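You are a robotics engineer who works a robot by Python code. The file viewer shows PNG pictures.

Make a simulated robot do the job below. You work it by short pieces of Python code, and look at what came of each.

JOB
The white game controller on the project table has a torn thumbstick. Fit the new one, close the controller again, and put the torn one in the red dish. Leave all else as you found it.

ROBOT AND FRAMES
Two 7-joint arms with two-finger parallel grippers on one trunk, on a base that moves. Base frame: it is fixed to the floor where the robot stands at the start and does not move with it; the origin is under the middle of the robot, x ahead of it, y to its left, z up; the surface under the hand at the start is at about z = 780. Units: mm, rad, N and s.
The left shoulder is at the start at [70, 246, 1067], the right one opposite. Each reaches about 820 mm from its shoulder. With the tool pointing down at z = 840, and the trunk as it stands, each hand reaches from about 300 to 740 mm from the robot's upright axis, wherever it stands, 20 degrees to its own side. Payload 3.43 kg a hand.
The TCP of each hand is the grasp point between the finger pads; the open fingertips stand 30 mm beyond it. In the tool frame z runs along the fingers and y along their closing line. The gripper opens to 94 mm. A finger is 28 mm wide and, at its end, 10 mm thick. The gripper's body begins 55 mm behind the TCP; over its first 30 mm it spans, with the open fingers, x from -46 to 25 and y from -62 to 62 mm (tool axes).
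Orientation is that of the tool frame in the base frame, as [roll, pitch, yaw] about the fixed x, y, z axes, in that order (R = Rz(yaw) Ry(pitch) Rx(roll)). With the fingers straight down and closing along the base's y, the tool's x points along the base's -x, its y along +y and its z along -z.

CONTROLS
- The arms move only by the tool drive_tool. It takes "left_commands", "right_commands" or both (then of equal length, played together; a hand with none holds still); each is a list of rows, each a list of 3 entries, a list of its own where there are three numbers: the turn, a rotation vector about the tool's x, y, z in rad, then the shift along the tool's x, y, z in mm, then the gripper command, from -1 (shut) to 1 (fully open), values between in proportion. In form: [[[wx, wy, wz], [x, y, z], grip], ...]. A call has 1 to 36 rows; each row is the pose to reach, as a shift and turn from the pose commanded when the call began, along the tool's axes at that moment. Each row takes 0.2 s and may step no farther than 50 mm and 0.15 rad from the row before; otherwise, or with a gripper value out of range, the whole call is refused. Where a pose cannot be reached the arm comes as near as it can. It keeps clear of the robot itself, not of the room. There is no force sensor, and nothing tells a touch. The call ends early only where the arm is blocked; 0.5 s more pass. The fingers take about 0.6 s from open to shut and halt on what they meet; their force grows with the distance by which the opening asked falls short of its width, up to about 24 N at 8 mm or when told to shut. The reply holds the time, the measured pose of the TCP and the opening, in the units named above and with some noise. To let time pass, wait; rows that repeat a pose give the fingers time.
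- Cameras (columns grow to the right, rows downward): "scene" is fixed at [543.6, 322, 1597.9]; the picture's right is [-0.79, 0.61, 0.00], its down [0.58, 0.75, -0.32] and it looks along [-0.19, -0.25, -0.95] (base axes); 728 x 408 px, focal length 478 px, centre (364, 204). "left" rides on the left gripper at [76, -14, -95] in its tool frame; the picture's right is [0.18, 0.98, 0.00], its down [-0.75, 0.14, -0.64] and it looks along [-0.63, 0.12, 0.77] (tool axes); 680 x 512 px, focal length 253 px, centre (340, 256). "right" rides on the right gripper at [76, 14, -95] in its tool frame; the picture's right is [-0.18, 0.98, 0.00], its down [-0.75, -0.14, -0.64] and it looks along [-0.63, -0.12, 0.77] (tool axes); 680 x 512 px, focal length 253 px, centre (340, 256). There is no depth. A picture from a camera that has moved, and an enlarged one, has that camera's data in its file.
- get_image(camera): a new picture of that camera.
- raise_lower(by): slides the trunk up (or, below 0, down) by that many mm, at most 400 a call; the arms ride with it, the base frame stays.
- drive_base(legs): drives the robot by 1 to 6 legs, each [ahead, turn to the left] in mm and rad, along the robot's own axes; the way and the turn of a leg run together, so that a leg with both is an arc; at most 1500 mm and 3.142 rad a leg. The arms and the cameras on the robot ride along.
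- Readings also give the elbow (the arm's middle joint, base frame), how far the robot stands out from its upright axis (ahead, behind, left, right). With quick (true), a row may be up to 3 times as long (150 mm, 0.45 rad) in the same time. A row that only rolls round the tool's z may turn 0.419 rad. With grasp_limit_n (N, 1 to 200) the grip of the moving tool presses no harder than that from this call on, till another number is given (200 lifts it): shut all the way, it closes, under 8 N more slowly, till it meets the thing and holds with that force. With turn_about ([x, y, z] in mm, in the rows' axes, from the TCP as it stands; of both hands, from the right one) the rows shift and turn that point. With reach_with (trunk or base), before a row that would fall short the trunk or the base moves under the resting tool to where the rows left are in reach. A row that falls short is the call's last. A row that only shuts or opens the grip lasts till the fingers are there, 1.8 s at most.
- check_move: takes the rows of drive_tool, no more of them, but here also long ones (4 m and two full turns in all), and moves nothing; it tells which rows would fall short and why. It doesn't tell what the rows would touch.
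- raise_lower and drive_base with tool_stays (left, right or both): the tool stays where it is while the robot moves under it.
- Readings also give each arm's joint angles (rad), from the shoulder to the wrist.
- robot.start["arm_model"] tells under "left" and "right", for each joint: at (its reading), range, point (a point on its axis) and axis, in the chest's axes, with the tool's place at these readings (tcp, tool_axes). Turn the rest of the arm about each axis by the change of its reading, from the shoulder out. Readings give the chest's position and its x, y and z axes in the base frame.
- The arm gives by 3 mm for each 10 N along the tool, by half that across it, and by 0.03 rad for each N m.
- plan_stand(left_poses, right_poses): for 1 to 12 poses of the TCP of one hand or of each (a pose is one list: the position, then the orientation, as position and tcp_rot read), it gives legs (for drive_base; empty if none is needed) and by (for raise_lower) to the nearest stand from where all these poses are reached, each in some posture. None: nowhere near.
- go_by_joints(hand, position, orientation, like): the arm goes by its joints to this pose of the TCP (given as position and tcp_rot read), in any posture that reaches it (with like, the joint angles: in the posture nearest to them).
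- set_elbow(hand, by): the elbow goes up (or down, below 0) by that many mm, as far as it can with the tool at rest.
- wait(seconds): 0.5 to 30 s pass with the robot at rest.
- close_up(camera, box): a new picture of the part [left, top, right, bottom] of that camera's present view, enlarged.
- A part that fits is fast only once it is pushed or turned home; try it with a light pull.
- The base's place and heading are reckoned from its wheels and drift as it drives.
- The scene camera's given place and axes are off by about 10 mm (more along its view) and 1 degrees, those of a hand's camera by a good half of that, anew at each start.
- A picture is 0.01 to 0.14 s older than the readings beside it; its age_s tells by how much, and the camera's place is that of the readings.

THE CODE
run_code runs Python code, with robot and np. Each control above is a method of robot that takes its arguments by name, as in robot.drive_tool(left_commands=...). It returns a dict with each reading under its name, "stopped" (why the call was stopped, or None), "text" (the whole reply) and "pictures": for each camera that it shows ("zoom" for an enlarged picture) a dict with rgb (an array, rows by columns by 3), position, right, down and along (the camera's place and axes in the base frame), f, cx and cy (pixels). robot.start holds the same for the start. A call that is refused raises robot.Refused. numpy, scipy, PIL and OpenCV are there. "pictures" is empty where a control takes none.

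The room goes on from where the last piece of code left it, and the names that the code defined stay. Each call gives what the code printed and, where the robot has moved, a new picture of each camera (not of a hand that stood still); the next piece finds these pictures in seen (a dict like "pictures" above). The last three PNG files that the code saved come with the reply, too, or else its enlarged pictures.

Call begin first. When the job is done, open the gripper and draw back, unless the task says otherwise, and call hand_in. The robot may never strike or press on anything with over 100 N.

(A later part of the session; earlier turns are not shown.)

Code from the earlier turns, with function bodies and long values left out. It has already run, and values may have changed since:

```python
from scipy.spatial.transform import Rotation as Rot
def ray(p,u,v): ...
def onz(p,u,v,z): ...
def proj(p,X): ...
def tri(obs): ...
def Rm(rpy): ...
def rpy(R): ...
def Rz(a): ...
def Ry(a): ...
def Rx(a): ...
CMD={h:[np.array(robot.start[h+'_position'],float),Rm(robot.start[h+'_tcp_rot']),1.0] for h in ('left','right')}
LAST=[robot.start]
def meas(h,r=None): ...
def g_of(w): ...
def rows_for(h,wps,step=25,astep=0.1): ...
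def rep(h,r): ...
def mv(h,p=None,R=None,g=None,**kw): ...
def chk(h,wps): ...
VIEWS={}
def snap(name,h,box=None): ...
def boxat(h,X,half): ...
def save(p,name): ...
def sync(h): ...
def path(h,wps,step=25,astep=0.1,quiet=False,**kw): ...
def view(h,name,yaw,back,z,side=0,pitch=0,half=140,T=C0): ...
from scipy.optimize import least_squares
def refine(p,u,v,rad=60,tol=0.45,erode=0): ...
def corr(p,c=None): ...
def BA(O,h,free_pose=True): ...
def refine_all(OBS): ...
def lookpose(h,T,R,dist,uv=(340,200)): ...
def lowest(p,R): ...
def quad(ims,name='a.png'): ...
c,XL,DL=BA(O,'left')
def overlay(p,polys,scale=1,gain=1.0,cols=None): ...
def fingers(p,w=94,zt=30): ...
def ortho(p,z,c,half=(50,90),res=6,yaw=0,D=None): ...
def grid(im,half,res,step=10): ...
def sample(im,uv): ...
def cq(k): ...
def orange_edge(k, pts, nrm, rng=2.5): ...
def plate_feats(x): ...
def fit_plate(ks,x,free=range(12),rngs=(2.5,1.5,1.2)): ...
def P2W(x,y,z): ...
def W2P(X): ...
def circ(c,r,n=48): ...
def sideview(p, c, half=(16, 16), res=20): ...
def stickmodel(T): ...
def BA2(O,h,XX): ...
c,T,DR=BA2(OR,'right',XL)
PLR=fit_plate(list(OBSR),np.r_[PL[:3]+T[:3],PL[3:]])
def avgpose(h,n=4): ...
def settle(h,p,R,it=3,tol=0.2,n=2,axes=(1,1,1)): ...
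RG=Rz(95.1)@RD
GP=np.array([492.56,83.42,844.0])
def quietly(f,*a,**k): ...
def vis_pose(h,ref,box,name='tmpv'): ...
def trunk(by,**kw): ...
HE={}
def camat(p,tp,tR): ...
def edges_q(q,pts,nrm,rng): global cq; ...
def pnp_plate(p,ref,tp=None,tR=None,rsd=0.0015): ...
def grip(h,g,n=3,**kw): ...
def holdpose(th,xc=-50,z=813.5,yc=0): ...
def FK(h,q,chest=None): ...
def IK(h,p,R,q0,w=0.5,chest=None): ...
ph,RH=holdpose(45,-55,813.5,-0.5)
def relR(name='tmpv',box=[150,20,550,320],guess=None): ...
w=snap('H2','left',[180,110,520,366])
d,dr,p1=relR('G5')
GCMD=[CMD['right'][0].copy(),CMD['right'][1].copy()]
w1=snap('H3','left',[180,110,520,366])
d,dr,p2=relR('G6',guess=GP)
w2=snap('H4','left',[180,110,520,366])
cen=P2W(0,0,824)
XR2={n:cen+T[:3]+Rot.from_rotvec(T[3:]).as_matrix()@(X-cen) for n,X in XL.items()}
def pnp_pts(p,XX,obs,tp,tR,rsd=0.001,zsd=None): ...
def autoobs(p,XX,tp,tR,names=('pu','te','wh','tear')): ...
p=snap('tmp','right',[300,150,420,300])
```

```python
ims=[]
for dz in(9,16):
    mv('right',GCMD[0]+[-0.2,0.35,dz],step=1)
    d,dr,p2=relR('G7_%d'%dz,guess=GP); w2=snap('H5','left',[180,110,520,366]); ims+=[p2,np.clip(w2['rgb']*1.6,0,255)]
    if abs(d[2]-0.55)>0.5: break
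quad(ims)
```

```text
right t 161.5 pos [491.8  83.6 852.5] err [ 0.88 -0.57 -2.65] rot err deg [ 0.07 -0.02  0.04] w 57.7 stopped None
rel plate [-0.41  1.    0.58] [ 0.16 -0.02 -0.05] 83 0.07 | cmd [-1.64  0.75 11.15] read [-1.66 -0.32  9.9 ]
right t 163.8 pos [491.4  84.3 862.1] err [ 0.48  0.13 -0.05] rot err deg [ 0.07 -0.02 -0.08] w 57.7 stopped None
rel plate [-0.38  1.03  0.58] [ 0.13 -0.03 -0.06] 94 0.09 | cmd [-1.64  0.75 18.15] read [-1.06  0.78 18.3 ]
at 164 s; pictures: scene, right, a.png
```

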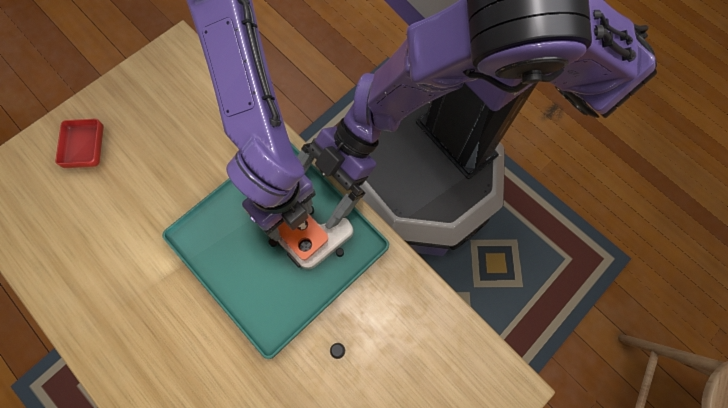

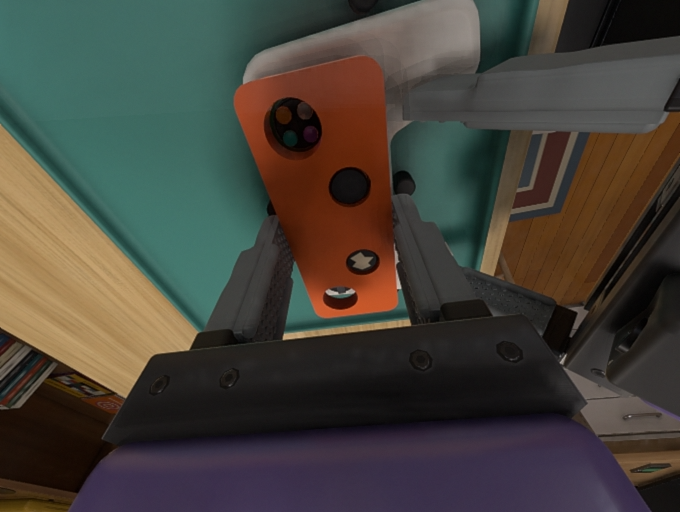

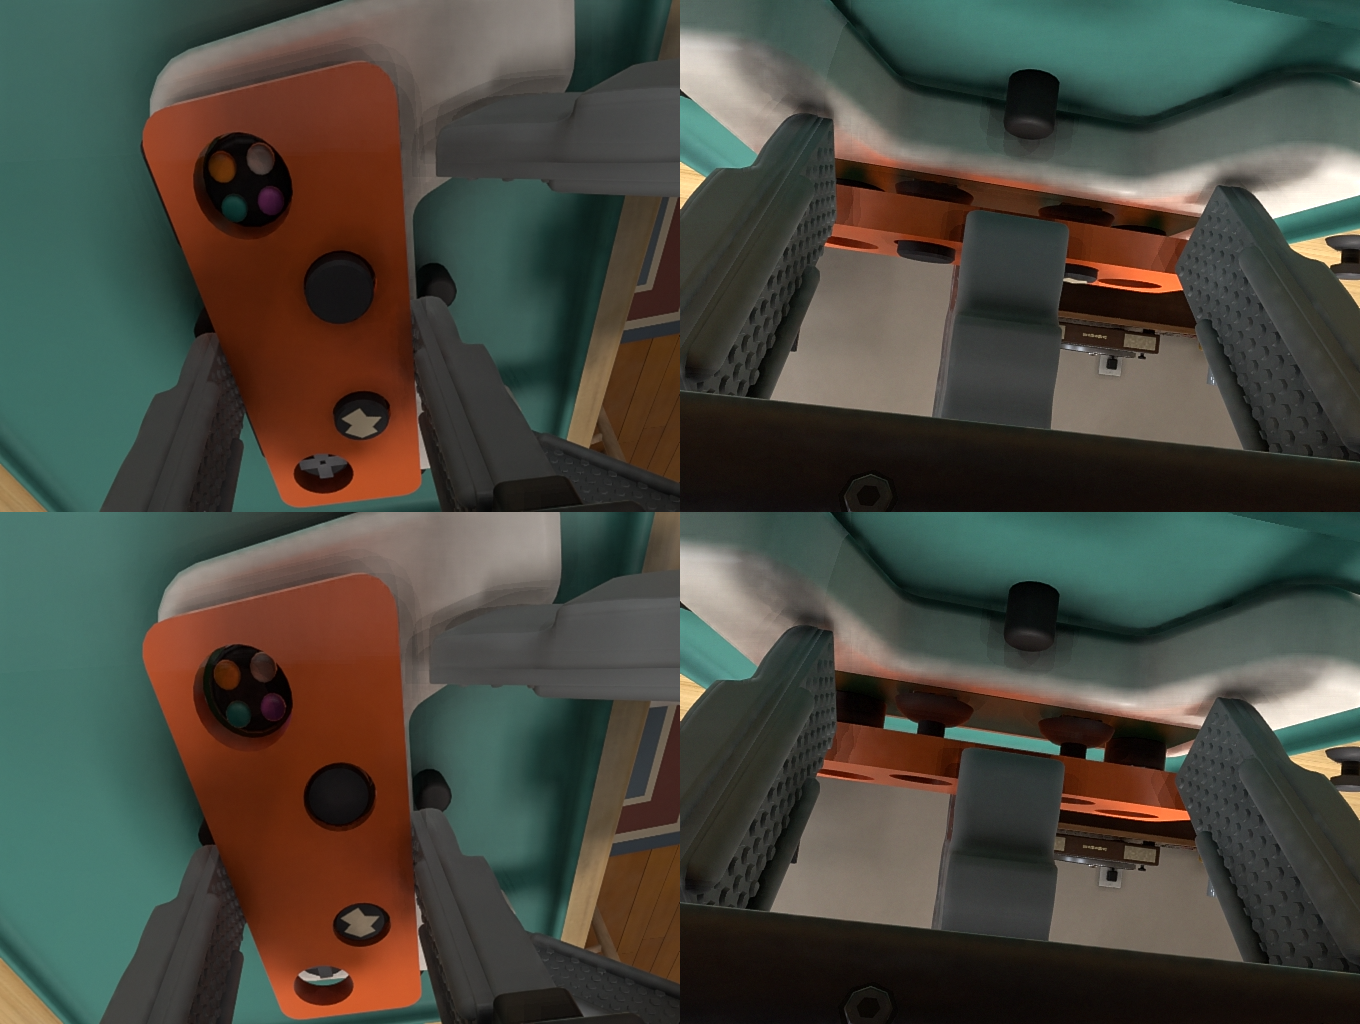

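```python
ims=[]
mv('right',GCMD[0]+[-0.2,0.35,24],step=1.5)
d,dr,p2=relR('G7_24',guess=GP); w2=snap('H6','left',[180,110,520,366]); ims+=[p2,np.clip(w2['rgb']*1.6,0,255)]
mv('right',GCMD[0]+[-0.2,0.35,30],step=1.5)
d,dr,p2=relR('G7_30',guess=GP)
mv('right',GCMD[0]+[-0.2,0.35,60],step=8)
d,dr,p2=relR('G7_60',guess=GP); w2=snap('H7','left',[180,110,520,366]); ims+=[p2,np.clip(w2['rgb']*1.6,0,255)]
quad(ims)
```

```text
right t 165.7 pos [491.6  83.3 868.7] err [ 0.68 -0.87 -1.45] rot err deg [-0.05 -0.03 -0.08] w 57.7 stopped None
rel plate [-0.36  1.13  0.59] [ 0.03 -0.03 -0.12] 84 0.1 | cmd [-1.64  0.75 26.15] read [-0.96 -0.22 24.8 ]
right t 167.3 pos [490.   84.1 874.1] err [-0.92 -0.07 -2.05] rot err deg [-0.05 -0.03 -0.08] w 57.7 stopped None
rel plate [-0.37  1.1   0.64] [ 0.05 -0.03 -0.11] 82 0.09 | cmd [-1.64  0.75 32.15] read [-2.46  0.68 30.2 ]
right t 169.0 pos [491.8  83.8 905.7] err [ 0.88 -0.37 -0.45] rot err deg [-0.05 -0.03 -0.08] w 57.7 stopped None
rel plate [-0.37  1.08  0.57] [ 0.11 -0.05 -0.07] 83 0.08 | cmd [-1.64  0.75 62.15] read [-0.66  0.28 61.8 ]
at 170 s; pictures: scene, right, a.png
```

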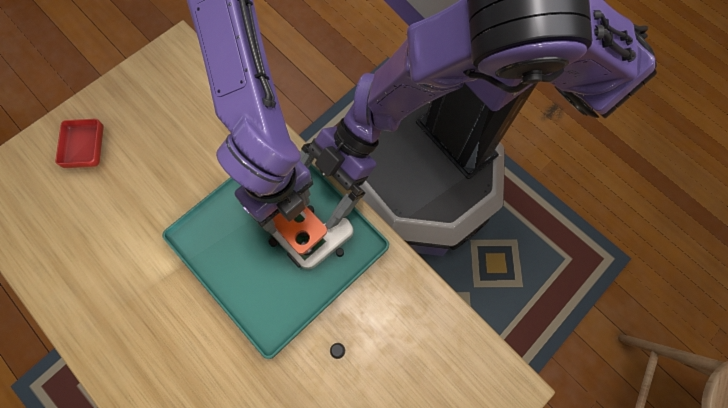

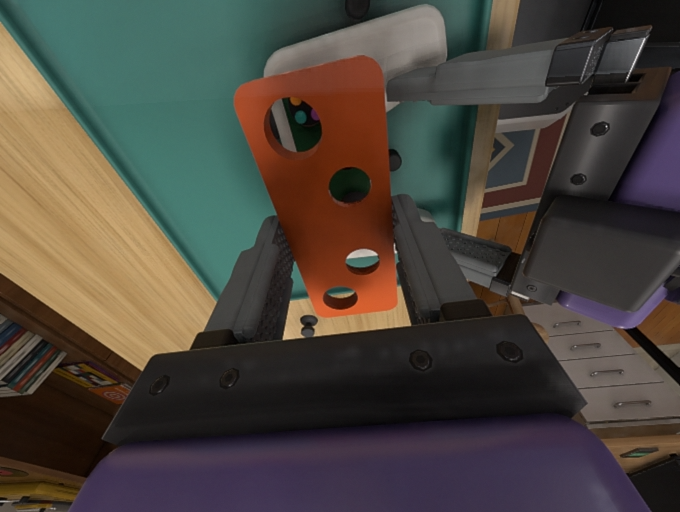

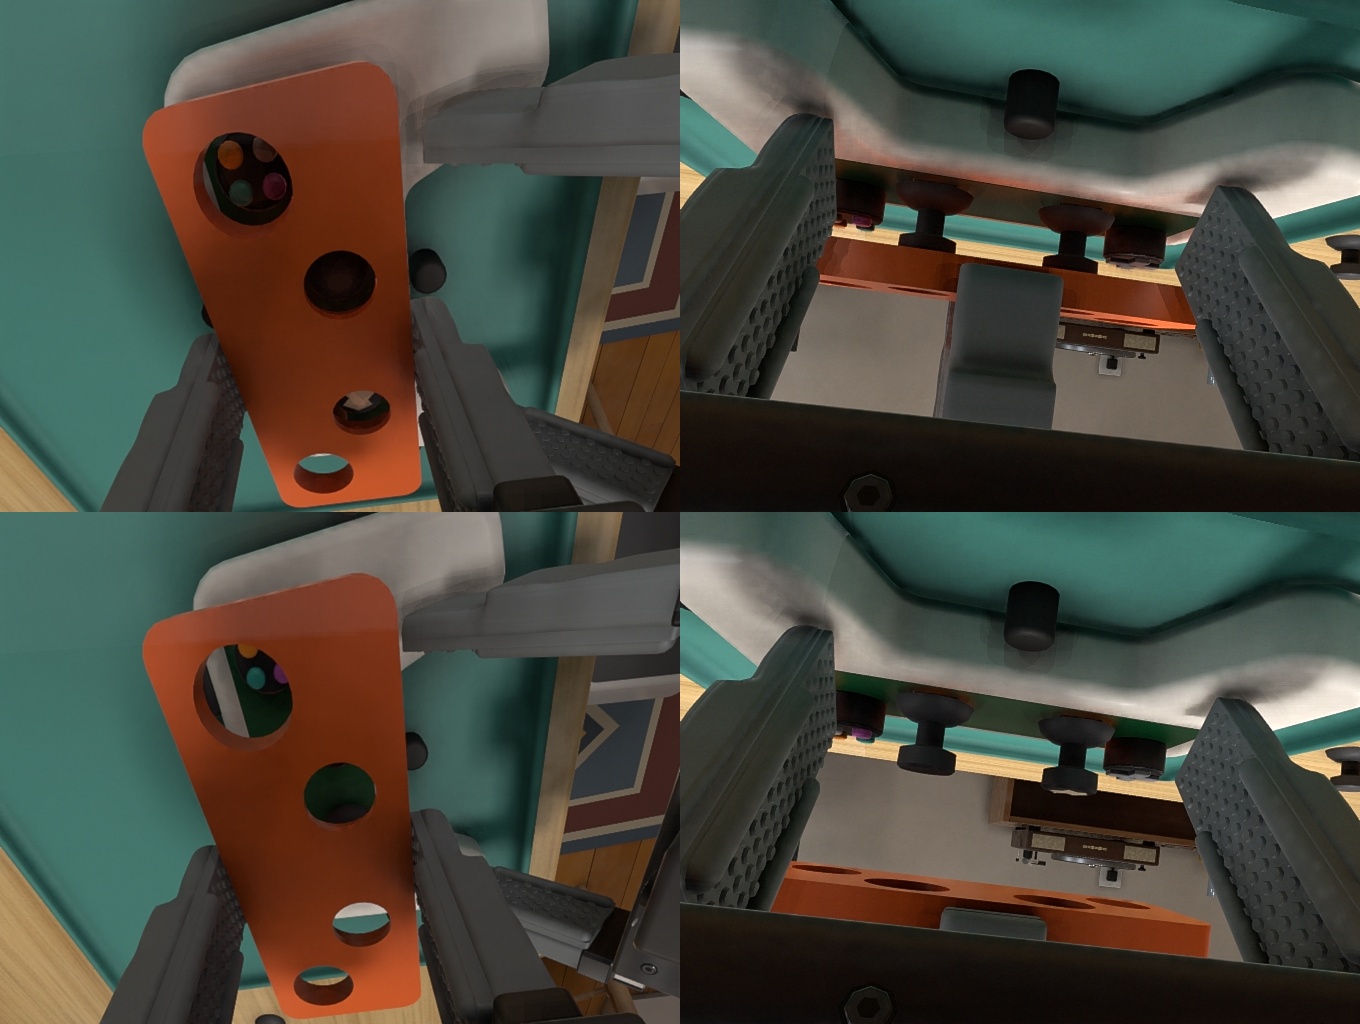

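```python
PP=np.array([510,-175,813.3])
chk('right',[(PP+[0,0,90],None,None),(PP,None,None)])
mv('right',PP+[0,0,90]); mv('right',PP+[0,0,12],step=15)
mv('right',PP+[0,0,3],step=3)
d,dr,p=relR(guess=GP)
mv('right',PP,step=1)
d,dr,p=relR(guess=GP); print(meas('right')[0])
save(p,'a.png')
```

```text
every row is in reach
right t 172.3 pos [ 509.2 -174.1  902. ] err [-0.8  0.9 -1.3] rot err deg [ 0.07 -0.02  0.04] w 57.7 stopped None
right t 173.9 pos [ 511.2 -173.9  825.6] err [1.2 1.1 0.3] rot err deg [-0.05 -0.03 -0.08] w 57.7 stopped None
right t 174.9 pos [ 511.4 -175.5  815.8] err [ 1.4 -0.5 -0.5] rot err deg [-0.05 -0.03  0.04] w 57.7 stopped None
rel plate [-0.37  1.11  0.58] [ 0.1  -0.03 -0.07] 86 0.1 | cmd [  17.44 -258.42  -27.7 ] read [  18.64 -258.82  -28.2 ]
right t 176.5 pos [ 510.  -174.6  812.7] err [ 0.   0.4 -0.6] rot err deg [-0.05 -0.03 -0.08] w 57.7 stopped None
rel plate [-0.37  1.08  0.62] [ 0.11 -0.01 -0.07] 93 0.09 | cmd [  17.44 -258.42  -30.7 ] read [  17.34 -258.12  -31.3 ]
[ 509.9 -174.7  812.7]
at 177 s; pictures: scene, right, a.png
```

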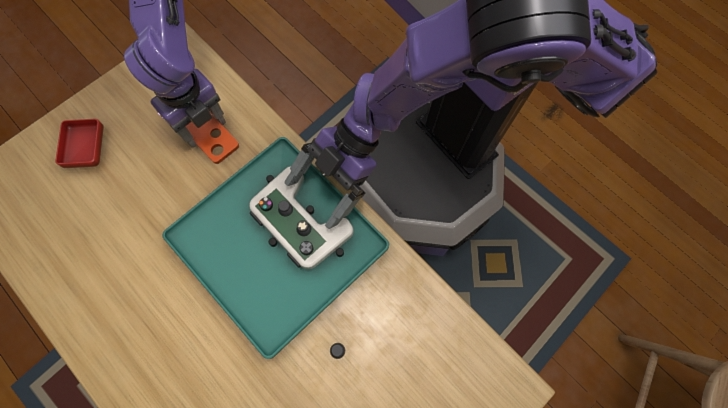

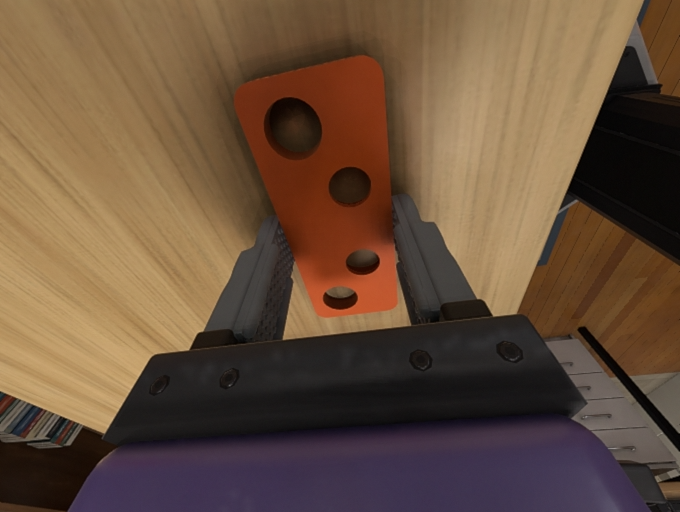

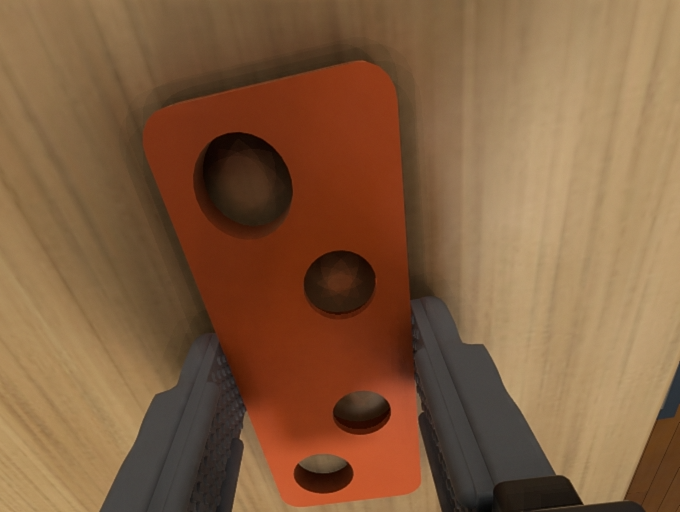

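```python
mv('right',PP-[0,0,0.8])
grip('right',g_of(62),2); grip('right',g_of(76),2)
d,dr,p=relR(guess=GP); PPCMD=[CMD['right'][0].copy(),CMD['right'][1].copy()]
mv('right',PP+[0,0,95],step=15)
def R2W(x,y,z): return np.array([PLR[0],PLR[1],0])+Rz(PLR[3])@np.array([x,y,z],float)
TS=R2W(-10,24,835.5); print(TS)
mv('right',[TS[0],TS[1]-10,905],GCMD[1]); LAST[0]=robot.wait(seconds=0.5)
p=snap('T0','right',boxat('right',R2W(0,0,825),130)); save(p,'a.png')
```

```text
right t 177.4 pos [ 509.9 -174.7  812.7] err [-0.1  0.3  0.2] rot err deg [-0.05 -0.03 -0.08] w 57.7 stopped None
right t 178.4 pos [ 509.7 -175.   812.4] err [-0.3  0.  -0.1] rot err deg [-0.05 -0.03 -0.08] w 61.5 stopped None
right t 179.2 pos [ 510.4 -174.9  812.8] err [0.4 0.1 0.3] rot err deg [ 0.08 -0.13 -0.08] w 75.8 stopped None
rel plate [-0.15  0.98  0.38] [ 0.09 -0.18 -0.02] 91 0.08 | cmd [  17.44 -258.42  -31.5 ] read [  17.84 -258.22  -31.2 ]
right t 181.6 pos [ 510.1 -176.2  907.1] err [ 0.1 -1.2 -1.2] rot err deg [ 0.08 -0.13 -0.08] w 75.8 stopped None
[480.45 106.43 835.5 ]
right t 184.4 pos [481.7  95.2 902.3] err [ 1.25 -1.23 -2.7 ] rot err deg [-0.05 -0.03 -0.08] w 75.8 stopped None
at 185 s; pictures: scene, right, a.png
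```

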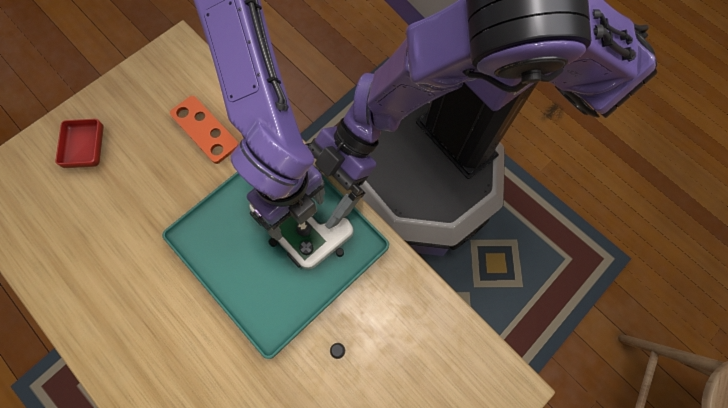

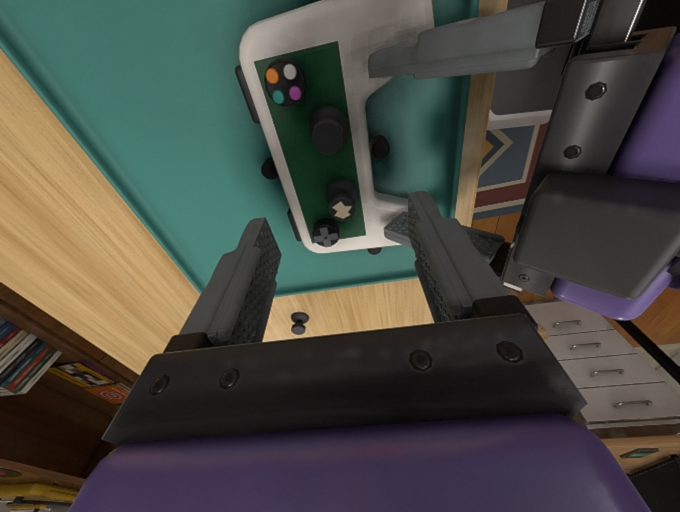

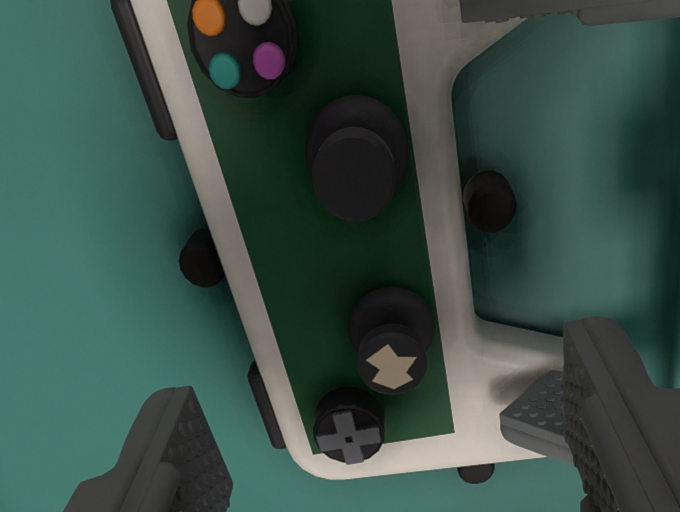

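```python
pf=snap('T0f','right')
t,A=HE['right']
for uv in[(104,440),(585,402),(148,355),(528,315)]:
    d=A@np.array([(uv[0]-340)/253.1,(uv[1]-256)/253.1,1]); print(uv,[ (t+d*(x-t[0])/d[0]).round(1).tolist() for x in(15,25)])
pl,Rl=meas('left')
print('left box corners',[W2P(pl+Rl@np.array([-46,0,z])).round(1).tolist() for z in(-55,-85)])
TG=TS+[0,0,21.0]
chk('right',[(TG+[0,0,30],None,g_of(34)),(TG,None,None)])
save(overlay(pf,[[pl+Rl@np.array([-46,y,z]) for y,z in((-20,-55),(20,-55),(20,-85),(-20,-85),(-20,-55))]],2,1.5),'a.png')
```

```text
(104, 440) [[15.0, -55.4, -72.2], [25.0, -44.1, -75.3]]
(585, 402) [[15.0, 51.7, -71.5], [25.0, 45.6, -74.7]]
(148, 355) [[15.0, -57.9, -50.0], [25.0, -46.3, -56.7]]
(528, 315) [[15.0, 52.4, -50.6], [25.0, 46.2, -57.2]]
left box corners [[-74.7, 0.3, 914.7], [-96.1, 0.3, 935.7]]
every row is in reach
at 185 s; pictures: scene, a.png
```

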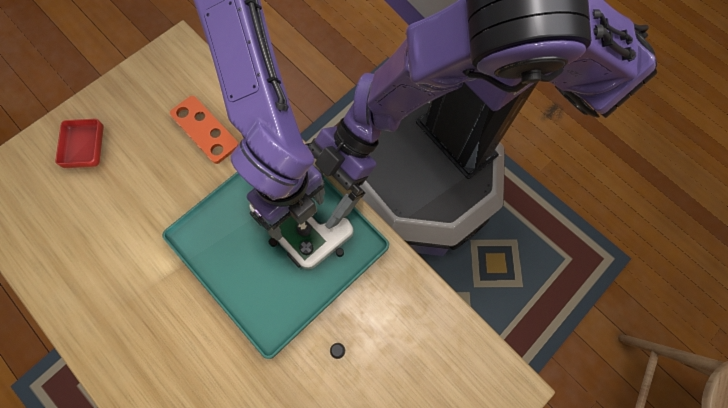

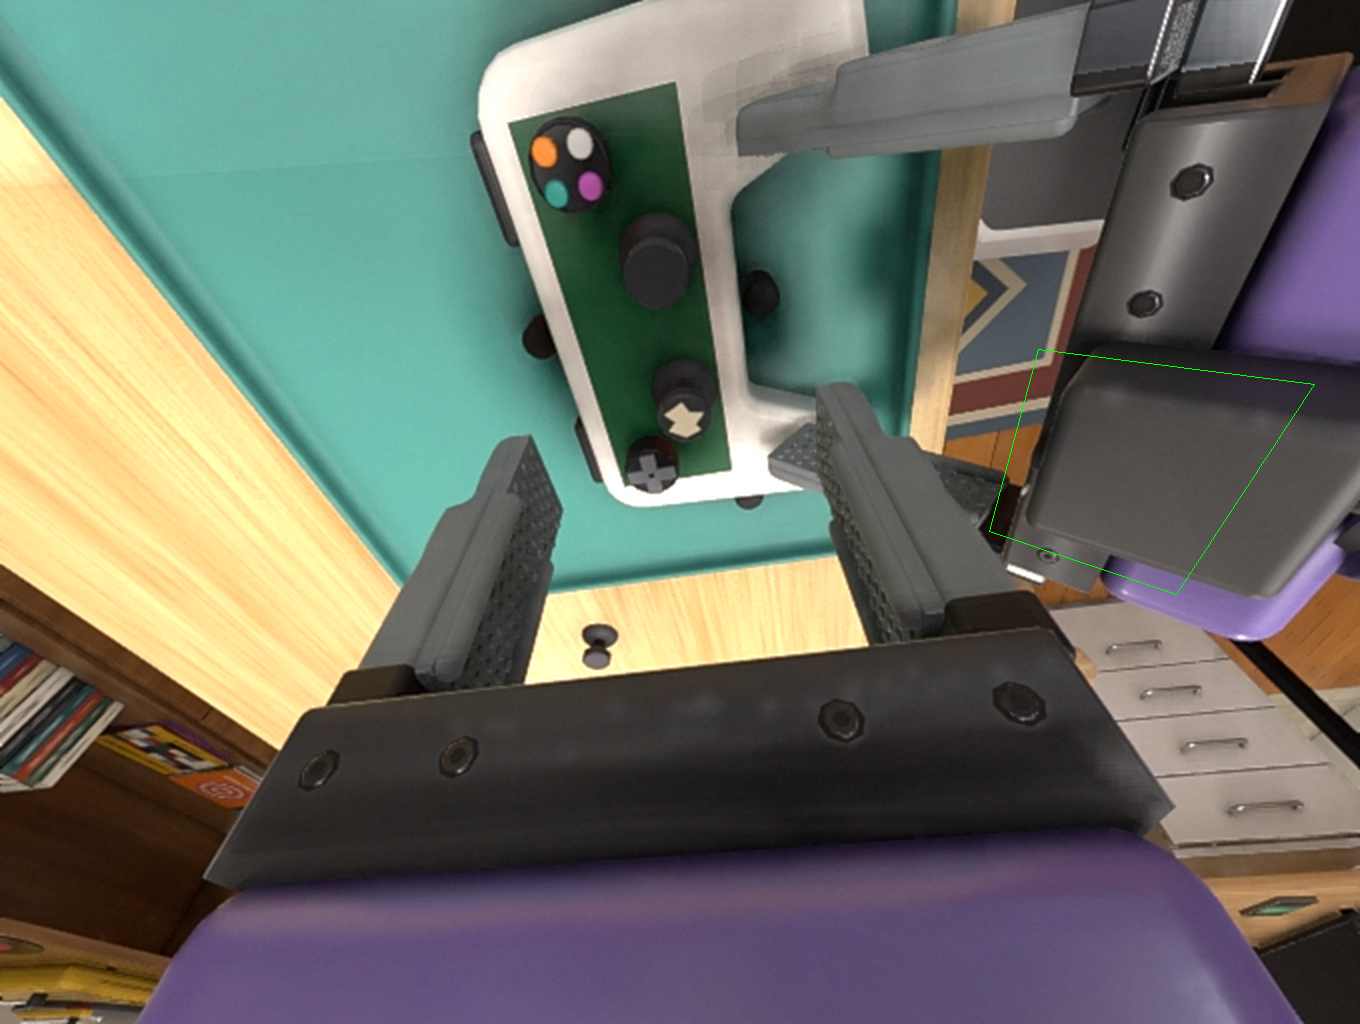

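```python
def relC(name,target,box,names=('pu','te','wh','tear'),h='right',XX=None,Rref=None,off=(0,0,0)):
    LAST[0]=robot.wait(seconds=0.5); p=snap(name,h,box); XX=XR2 if XX is None else XX
    t0=CMD[h][0]+off; o=autoobs(p,XX,t0,p['tR'],names); tp,tR,e=pnp_pts(p,XX,o,t0,p['tR'])
    dr=np.degrees(Rot.from_matrix(tR@(RG if Rref is None else Rref).T).as_rotvec())
    print('rel',tp-target,dr,round(e,2),'| cmd',CMD[h][0]-target,'read',p['tp']-target); return tp-target,dr,p
mv('right',TG+[-0.8,0,22],g=g_of(34),step=10)
d,dr,p=relC('T1',TG,[170,10,520,273],off=[0.8,0,-1.5])
mv('right',CMD['right'][0]-d,step=5)
d,dr,p=relC('T2',TG,[170,10,520,273],off=[0.8,0,-1.5])
w=snap('H8','left',[280,170,480,320])
quad([np.clip(p['rgb']*1.6,0,255),np.clip(w['rgb']*2,0,255)])
```

```text
right t 186.0 pos [480.5 105.9 878.2] err [ 0.85 -0.53 -0.3 ] rot err deg [ 0.08 -0.13 -0.08] w 33.3 stopped None
rel [ 0.51 -0.65 20.37] [ 0.13 -0.14 -0.11] 0.48 | cmd [-0.8  0.  22. ] read [ 0.05 -0.13 21.4 ]
right t 187.9 pos [479.1 107.1 858.8] err [-0.05  0.02  0.67] rot err deg [-0.04 -0.14 -0.08] w 33.3 stopped None
rel [-1.32  0.79  1.6 ] [ 0.13 -0.14 -0.12] 0.44 | cmd [-1.31  0.65  1.63] read [-1.55  0.67  2.1 ]
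at 188 s; pictures: scene, right, a.png
```

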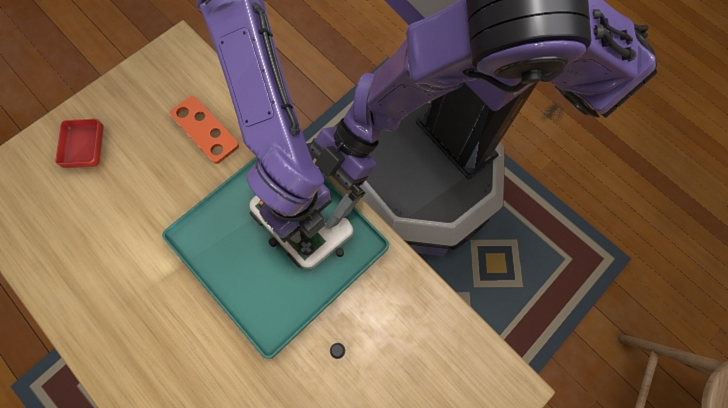

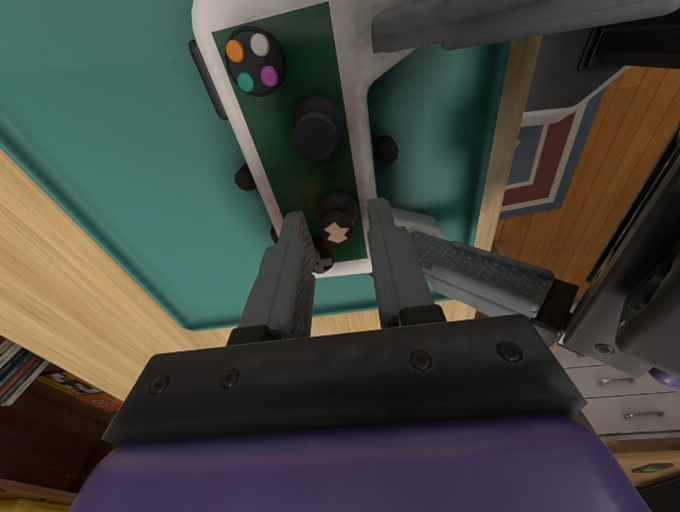

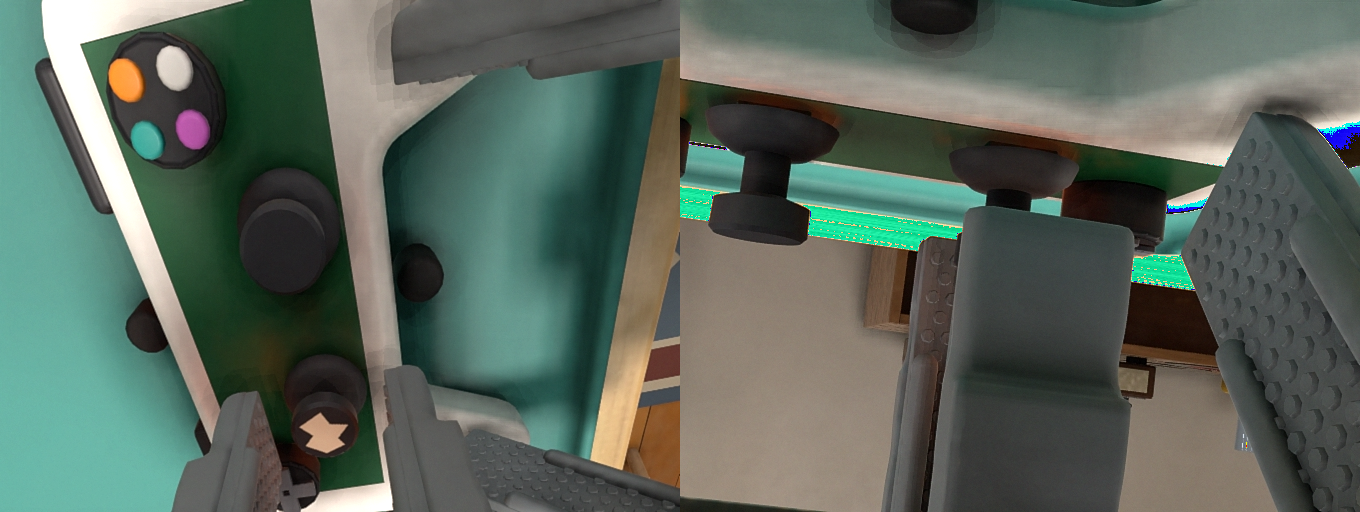

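```python
def br(p,g=1.8): return np.clip(p['rgb'].astype(float)*g,0,255)
for i in range(4):
    mv('right',CMD['right'][0]-d*0.8,quiet=True)
    d,dr,p=relC('T2',TG,[170,10,520,273],off=[0.5,0,-1])
    if np.abs(d[:2]).max()<0.45 and abs(d[2])<0.9: break
grip('right',g_of(24),1); grip('right',-1,4,grasp_limit_n=24)
d,dr,p1=relC('T3',TG,[170,10,520,273],off=[0.5,0,-1]); w1=snap('H9','left',[280,170,480,320])
TCMD=[CMD['right'][0].copy(),CMD['right'][1].copy()]
mv('right',TCMD[0]+[0,0,4],step=1)
d,dr,p2=relC('T4',TG,[170,10,520,273],('pu','te','wh'),off=[0.5,0,-1]); w2=snap('H10','left',[280,170,480,320])
quad([br(p1),br(w1),br(p2),br(w2)])
```

```text
rel [0.64 0.17 0.03] [ 0.13 -0.14 -0.11] 0.35 | cmd [-0.25  0.02  0.35] read [ 0.25  0.87 -0.4 ]
rel [0.65 0.18 0.14] [ 0.13 -0.14 -0.17] 0.47 | cmd [-0.76 -0.12  0.32] read [ 0.25  0.87 -0.3 ]
rel [-0.46 -0.64 -0.67] [ 0.13 -0.14 -0.13] 0.63 | cmd [-1.28 -0.26  0.21] read [-0.15 -1.03 -0.2 ]
rel [-0.47  0.01 -0.19] [ 0.13 -0.14 -0.11] 0.51 | cmd [-0.91  0.26  0.75] read [-0.75  0.07  0.7 ]
right t 192.8 pos [480.  107.2 856.7] err [ 0.46  0.51 -0.55] rot err deg [ 0.03 -0.31 -0.19] w 23.3 stopped None
right t 194.0 pos [480.  107.1 856.6] err [ 0.46  0.41 -0.65] rot err deg [ 0.03 -0.31 -0.19] w 17.7 stopped None
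rel [-0.55  0.64  0.37] [ 0.08 -0.32 -0.17] 0.56 | cmd [-0.91  0.26  0.75] read [-0.45  0.67  0.1 ]
right t 195.5 pos [480.  107.  856.7] err [ 0.46  0.31 -4.55] rot err deg [ 0.08 -0.19 -0.19] w 17.7 stopped None
rel [-0.3   0.66  0.8 ] [ 0.13 -0.19 -0.28] 0.8 | cmd [-0.91  0.26  4.75] read [-0.55  0.47  0.7 ]
at 196 s; pictures: scene, right, a.png
```

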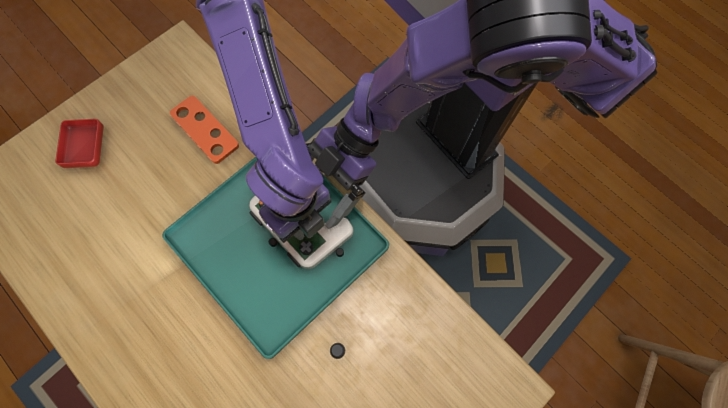

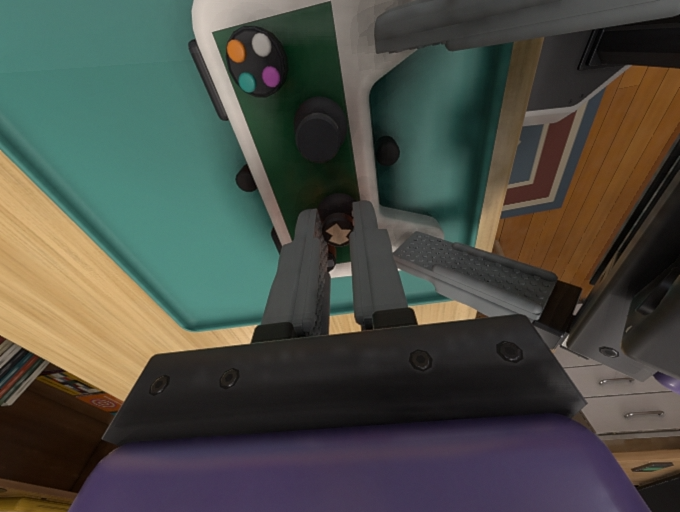

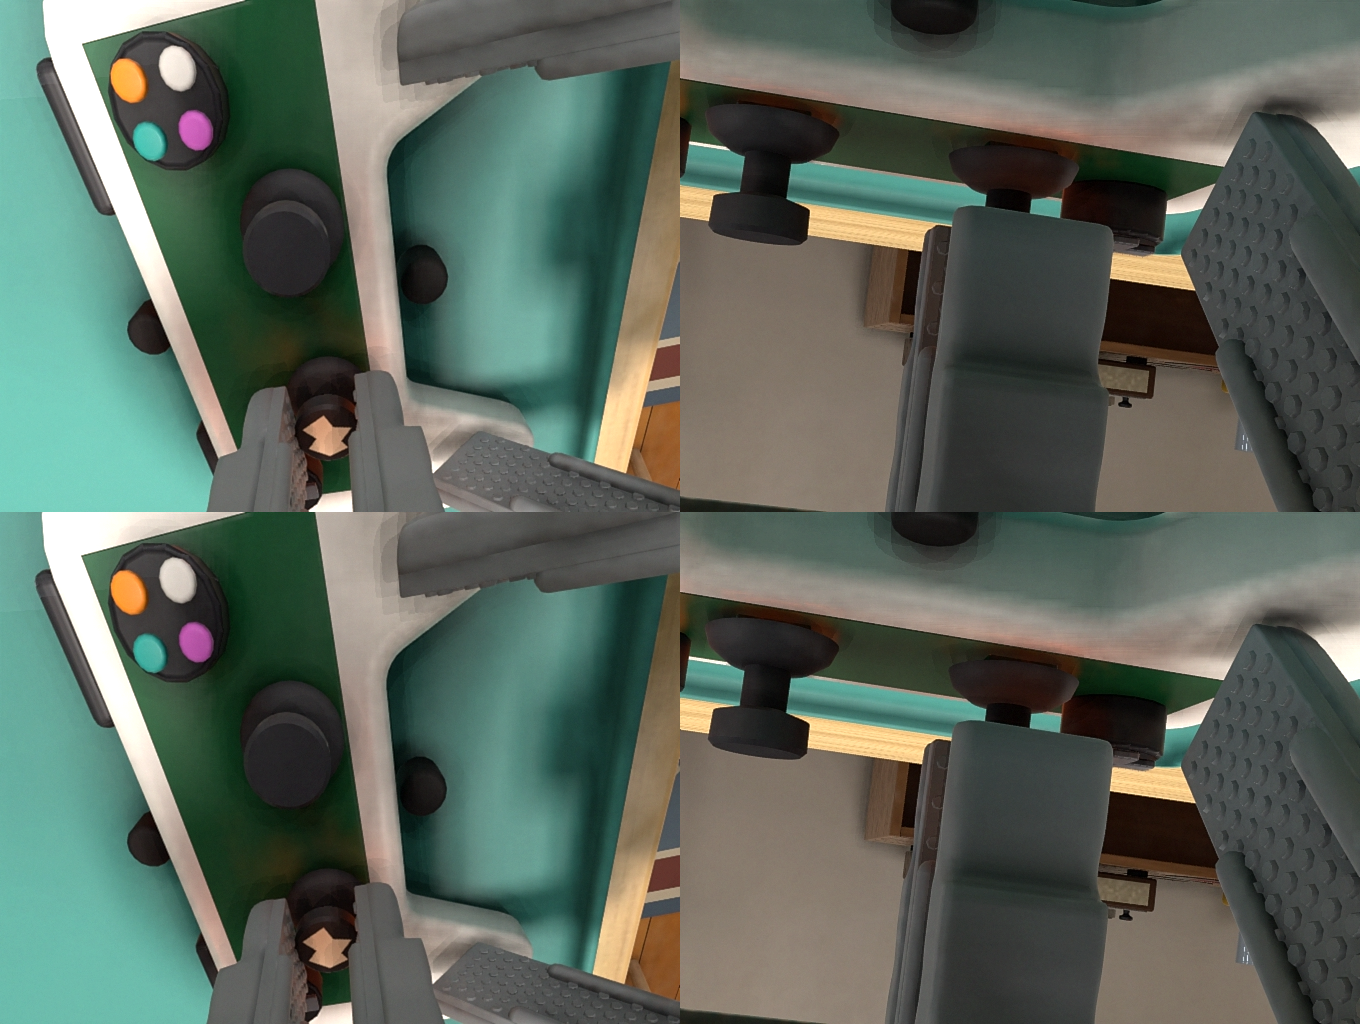

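```python
mv('left',ph+[0,0,-9.5],step=1); LAST[0]=robot.wait(seconds=0.5); print(meas('left')[0]-ph)
ims=[]
for dz in(5.5,7):
    mv('right',TCMD[0]+[0,0,dz],step=0.75)
    d,dr,p2=relC('T4',TG,[170,10,520,273],('pu','te','wh'),off=[0.5,0,-dz+2]); w2=snap('H10','left',[280,170,480,320]); ims+=[br(p2),br(w2)]
    if p2['tp'][2]-TG[2]>3: break
quad(ims)
```

```text
left t 196.9 pos [423.1  76.8 843.7] err [-2.76  0.81  8.59] rot err deg [ 0.03 -0.61 -0.03] w 93.7 stopped None
[-2.66  0.61 -0.91]
right t 198.2 pos [479.9 106.6 859.1] err [ 0.36 -0.09 -3.65] rot err deg [ 0.02 -0.19 -0.19] w 17.7 stopped None
rel [-0.03  0.77  4.24] [ 0.07 -0.2  -0.34] 0.52 | cmd [-0.91  0.26  6.25] read [-0.55  0.17  2.8 ]
right t 199.5 pos [481.3 107.  864.5] err [1.76 0.31 0.25] rot err deg [ 0.09 -0.3  -0.19] w 17.7 stopped None
rel [-0.06  0.63  7.24] [ 0.2  -0.3  -0.28] 0.29 | cmd [-0.91  0.26  7.75] read [0.85 0.57 8.  ]
at 200 s; pictures: scene, right, a.png
```

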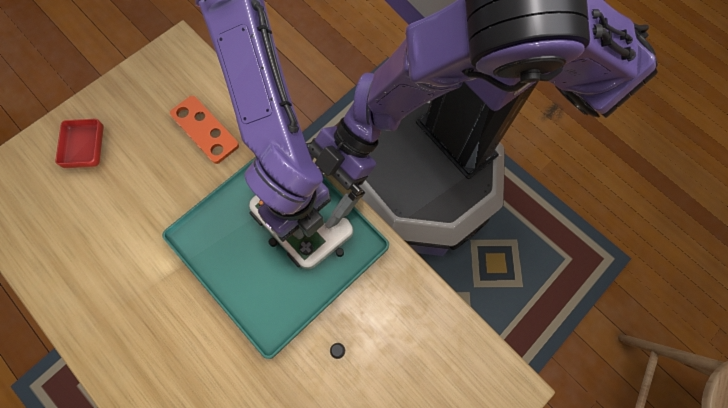

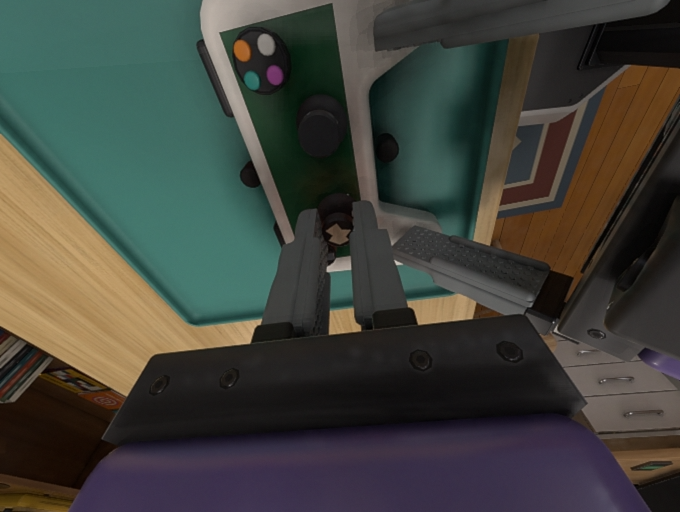

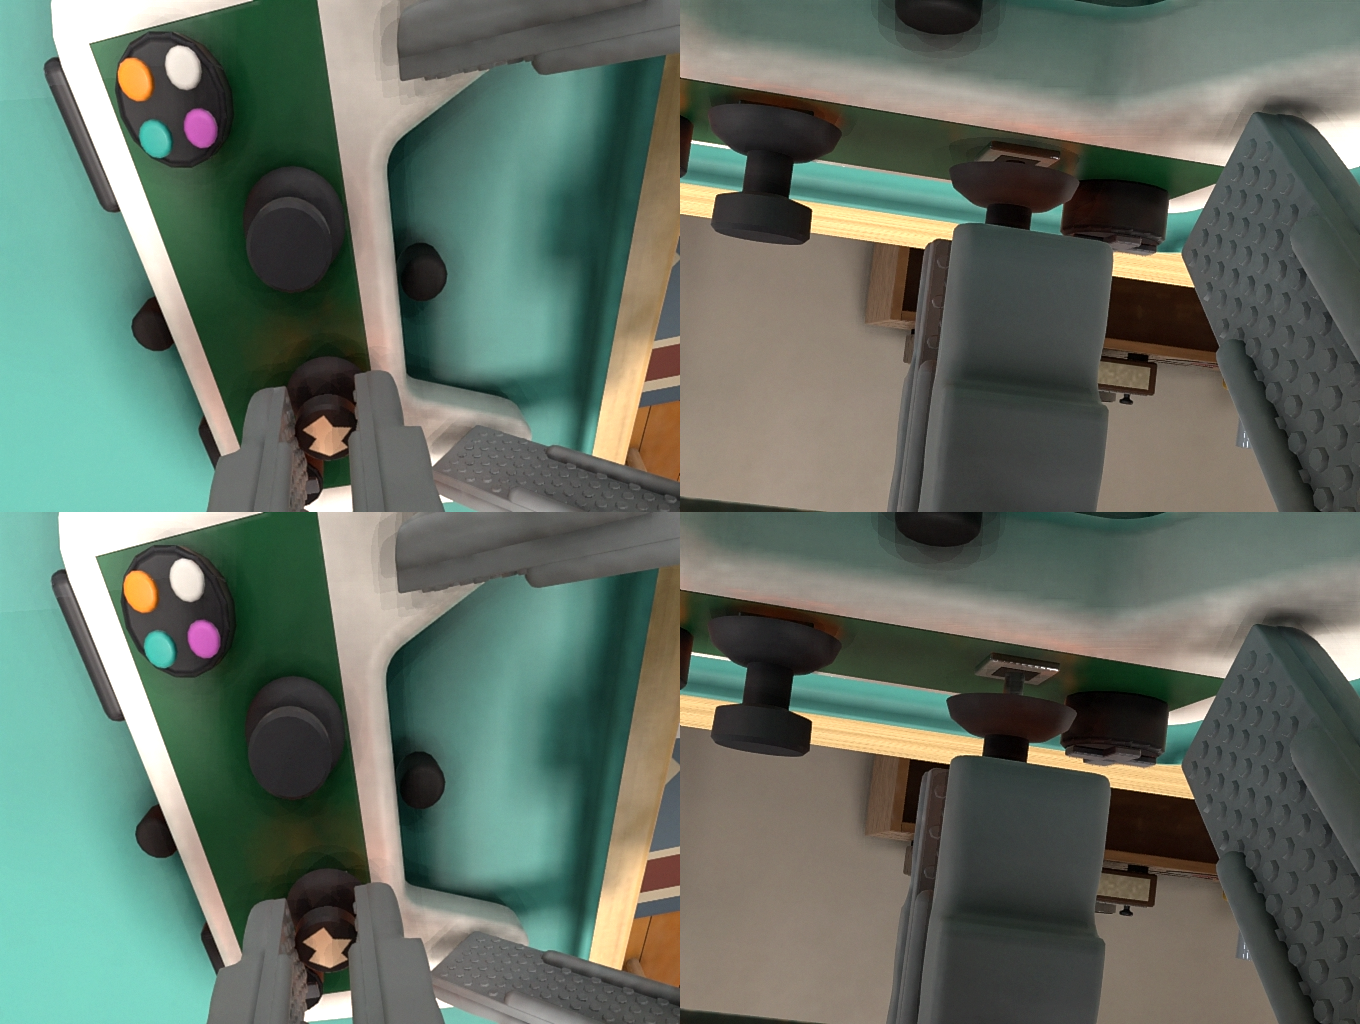

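```python
mv('right',TCMD[0]+[0,0,18],step=1.5)
mv('left',ph+[0,0,-5],step=1); LAST[0]=robot.wait(seconds=0.5)
w1=snap('P1','left',[320,180,434,266])
mv('right',TCMD[0]+[0,0,60],step=8); LAST[0]=robot.wait(seconds=0.5)
w2=snap('P2','left',[320,180,434,266]); w3=snap('P3','left',[300,250,414,336])
p=snap('P4','right',boxat('right',R2W(-10,24,816),57))
quad([br(w1,2.5),br(w2,2.5),br(w3,2.5),br(p,2.5)])
```

```text
right t 201.9 pos [480.1 107.5 874.4] err [ 0.56  0.81 -0.85] rot err deg [ 0.03 -0.31 -0.08] w 17.7 stopped None
left t 203.0 pos [423.8  76.2 843.6] err [-2.06  0.21  3.99] rot err deg [ 0.04 -0.26  0.06] w 93.8 stopped None
right t 206.0 pos [480.1 108.  917.3] err [0.56 1.31 0.05] rot err deg [ 0.03 -0.31 -0.19] w 17.7 stopped None
at 206 s; pictures: scene, right, a.png
```

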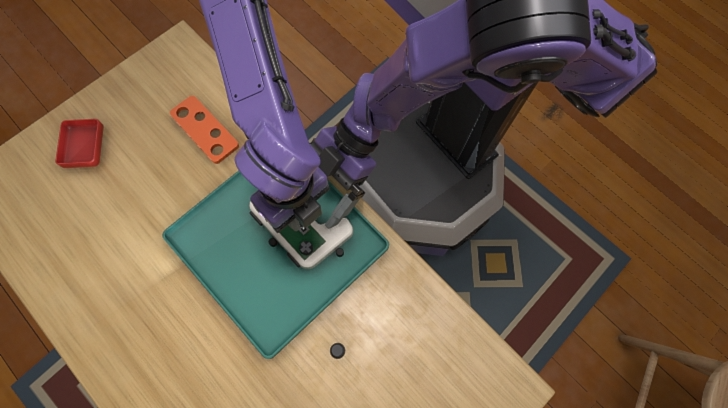

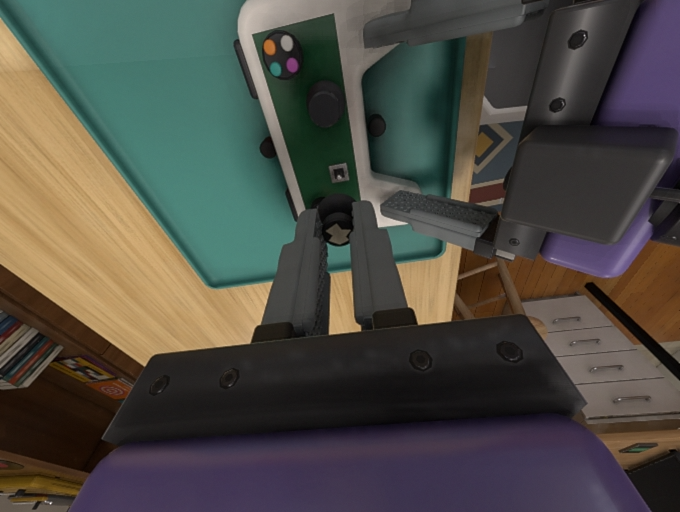

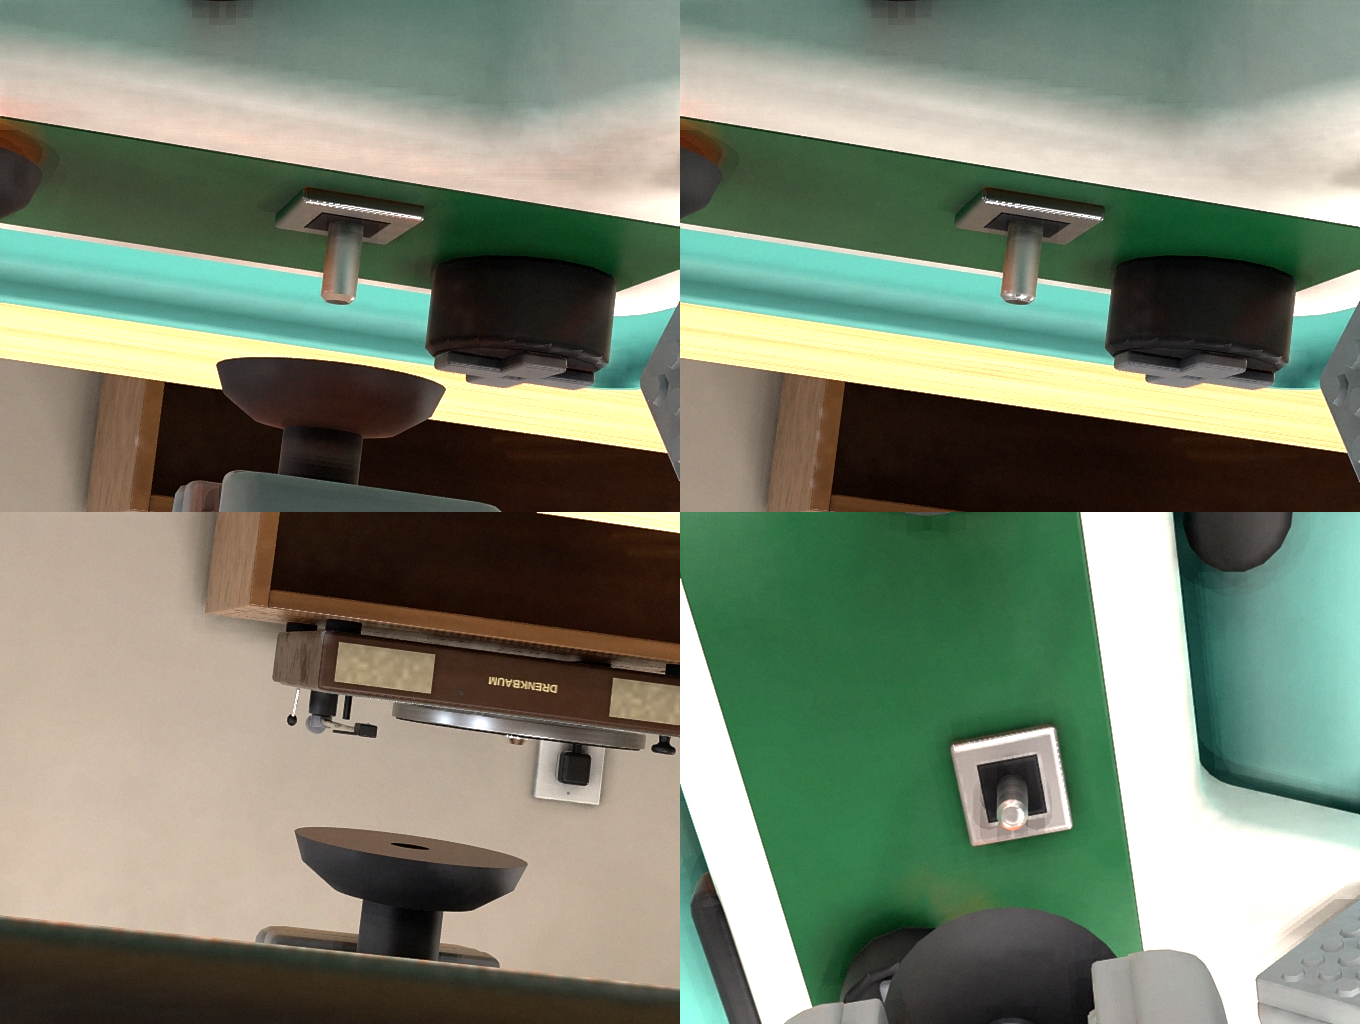

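```python
d,dr,p=relC('P5',TG,[170,10,520,273],('pu','te','wh'),off=[0.5,0.5,0])
q=camat(p,TG+d,Rot.from_rotvec(np.radians(dr)).as_matrix()@RG)
q4=camat(VIEWS['P4'],TG+d,Rot.from_rotvec(np.radians(dr)).as_matrix()@RG)
def W2R(X): return Rz(PLR[3]).T@(np.array(X)-[PLR[0],PLR[1],0])
for z in(821,822,823): print(W2R(onz(q4,1012.5-680,815-512,z)))
TP=np.array([600,-150,823.6])
chk('right',[(TP+[0,0,90],None,None),(TP,None,None)])
mv('right',[540,60,917]); mv('right',TP+[0,0,90]); mv('right',TP+[0,0,12],step=15); mv('right',TP+[0,0,3],step=3); mv('right',TP,step=1)
LAST[0]=robot.wait(seconds=0.5); p1=snap('Q1','right',[280,170,400,260])
save(br(p1),'a.png')
```

```text
rel [ 0.19  1.77 58.86] [ 0.08 -0.31 -0.37] 0.35 | cmd [-0.91  0.26 60.75] read [-0.35  1.17 60.9 ]
[ -9.35  24.12 821.  ]
[ -9.43  23.72 822.  ]
[ -9.51  23.31 823.  ]
every row is in reach
right t 208.2 pos [539.4  59.6 915.9] err [-0.6 -0.4 -1.1] rot err deg [ 0.03 -0.31 -0.19] w 17.7 stopped None
right t 210.5 pos [ 600.  -150.2  911.9] err [ 0.  -0.2 -1.7] rot err deg [ 0.15 -0.3  -0.19] w 17.7 stopped None
right t 212.2 pos [ 601.3 -150.6  835. ] err [ 1.3 -0.6 -0.6] rot err deg [ 0.03 -0.31 -0.19] w 17.7 stopped None
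right t 213.2 pos [ 600.6 -149.4  825.3] err [ 0.6  0.6 -1.3] rot err deg [ 0.03 -0.31 -0.19] w 17.7 stopped None
right t 214.0 pos [ 601.4 -149.   823.1] err [ 1.4  1.  -0.5] rot err deg [ 0.03 -0.31 -0.19] w 17.7 stopped None
at 215 s; pictures: scene, right, a.png
```

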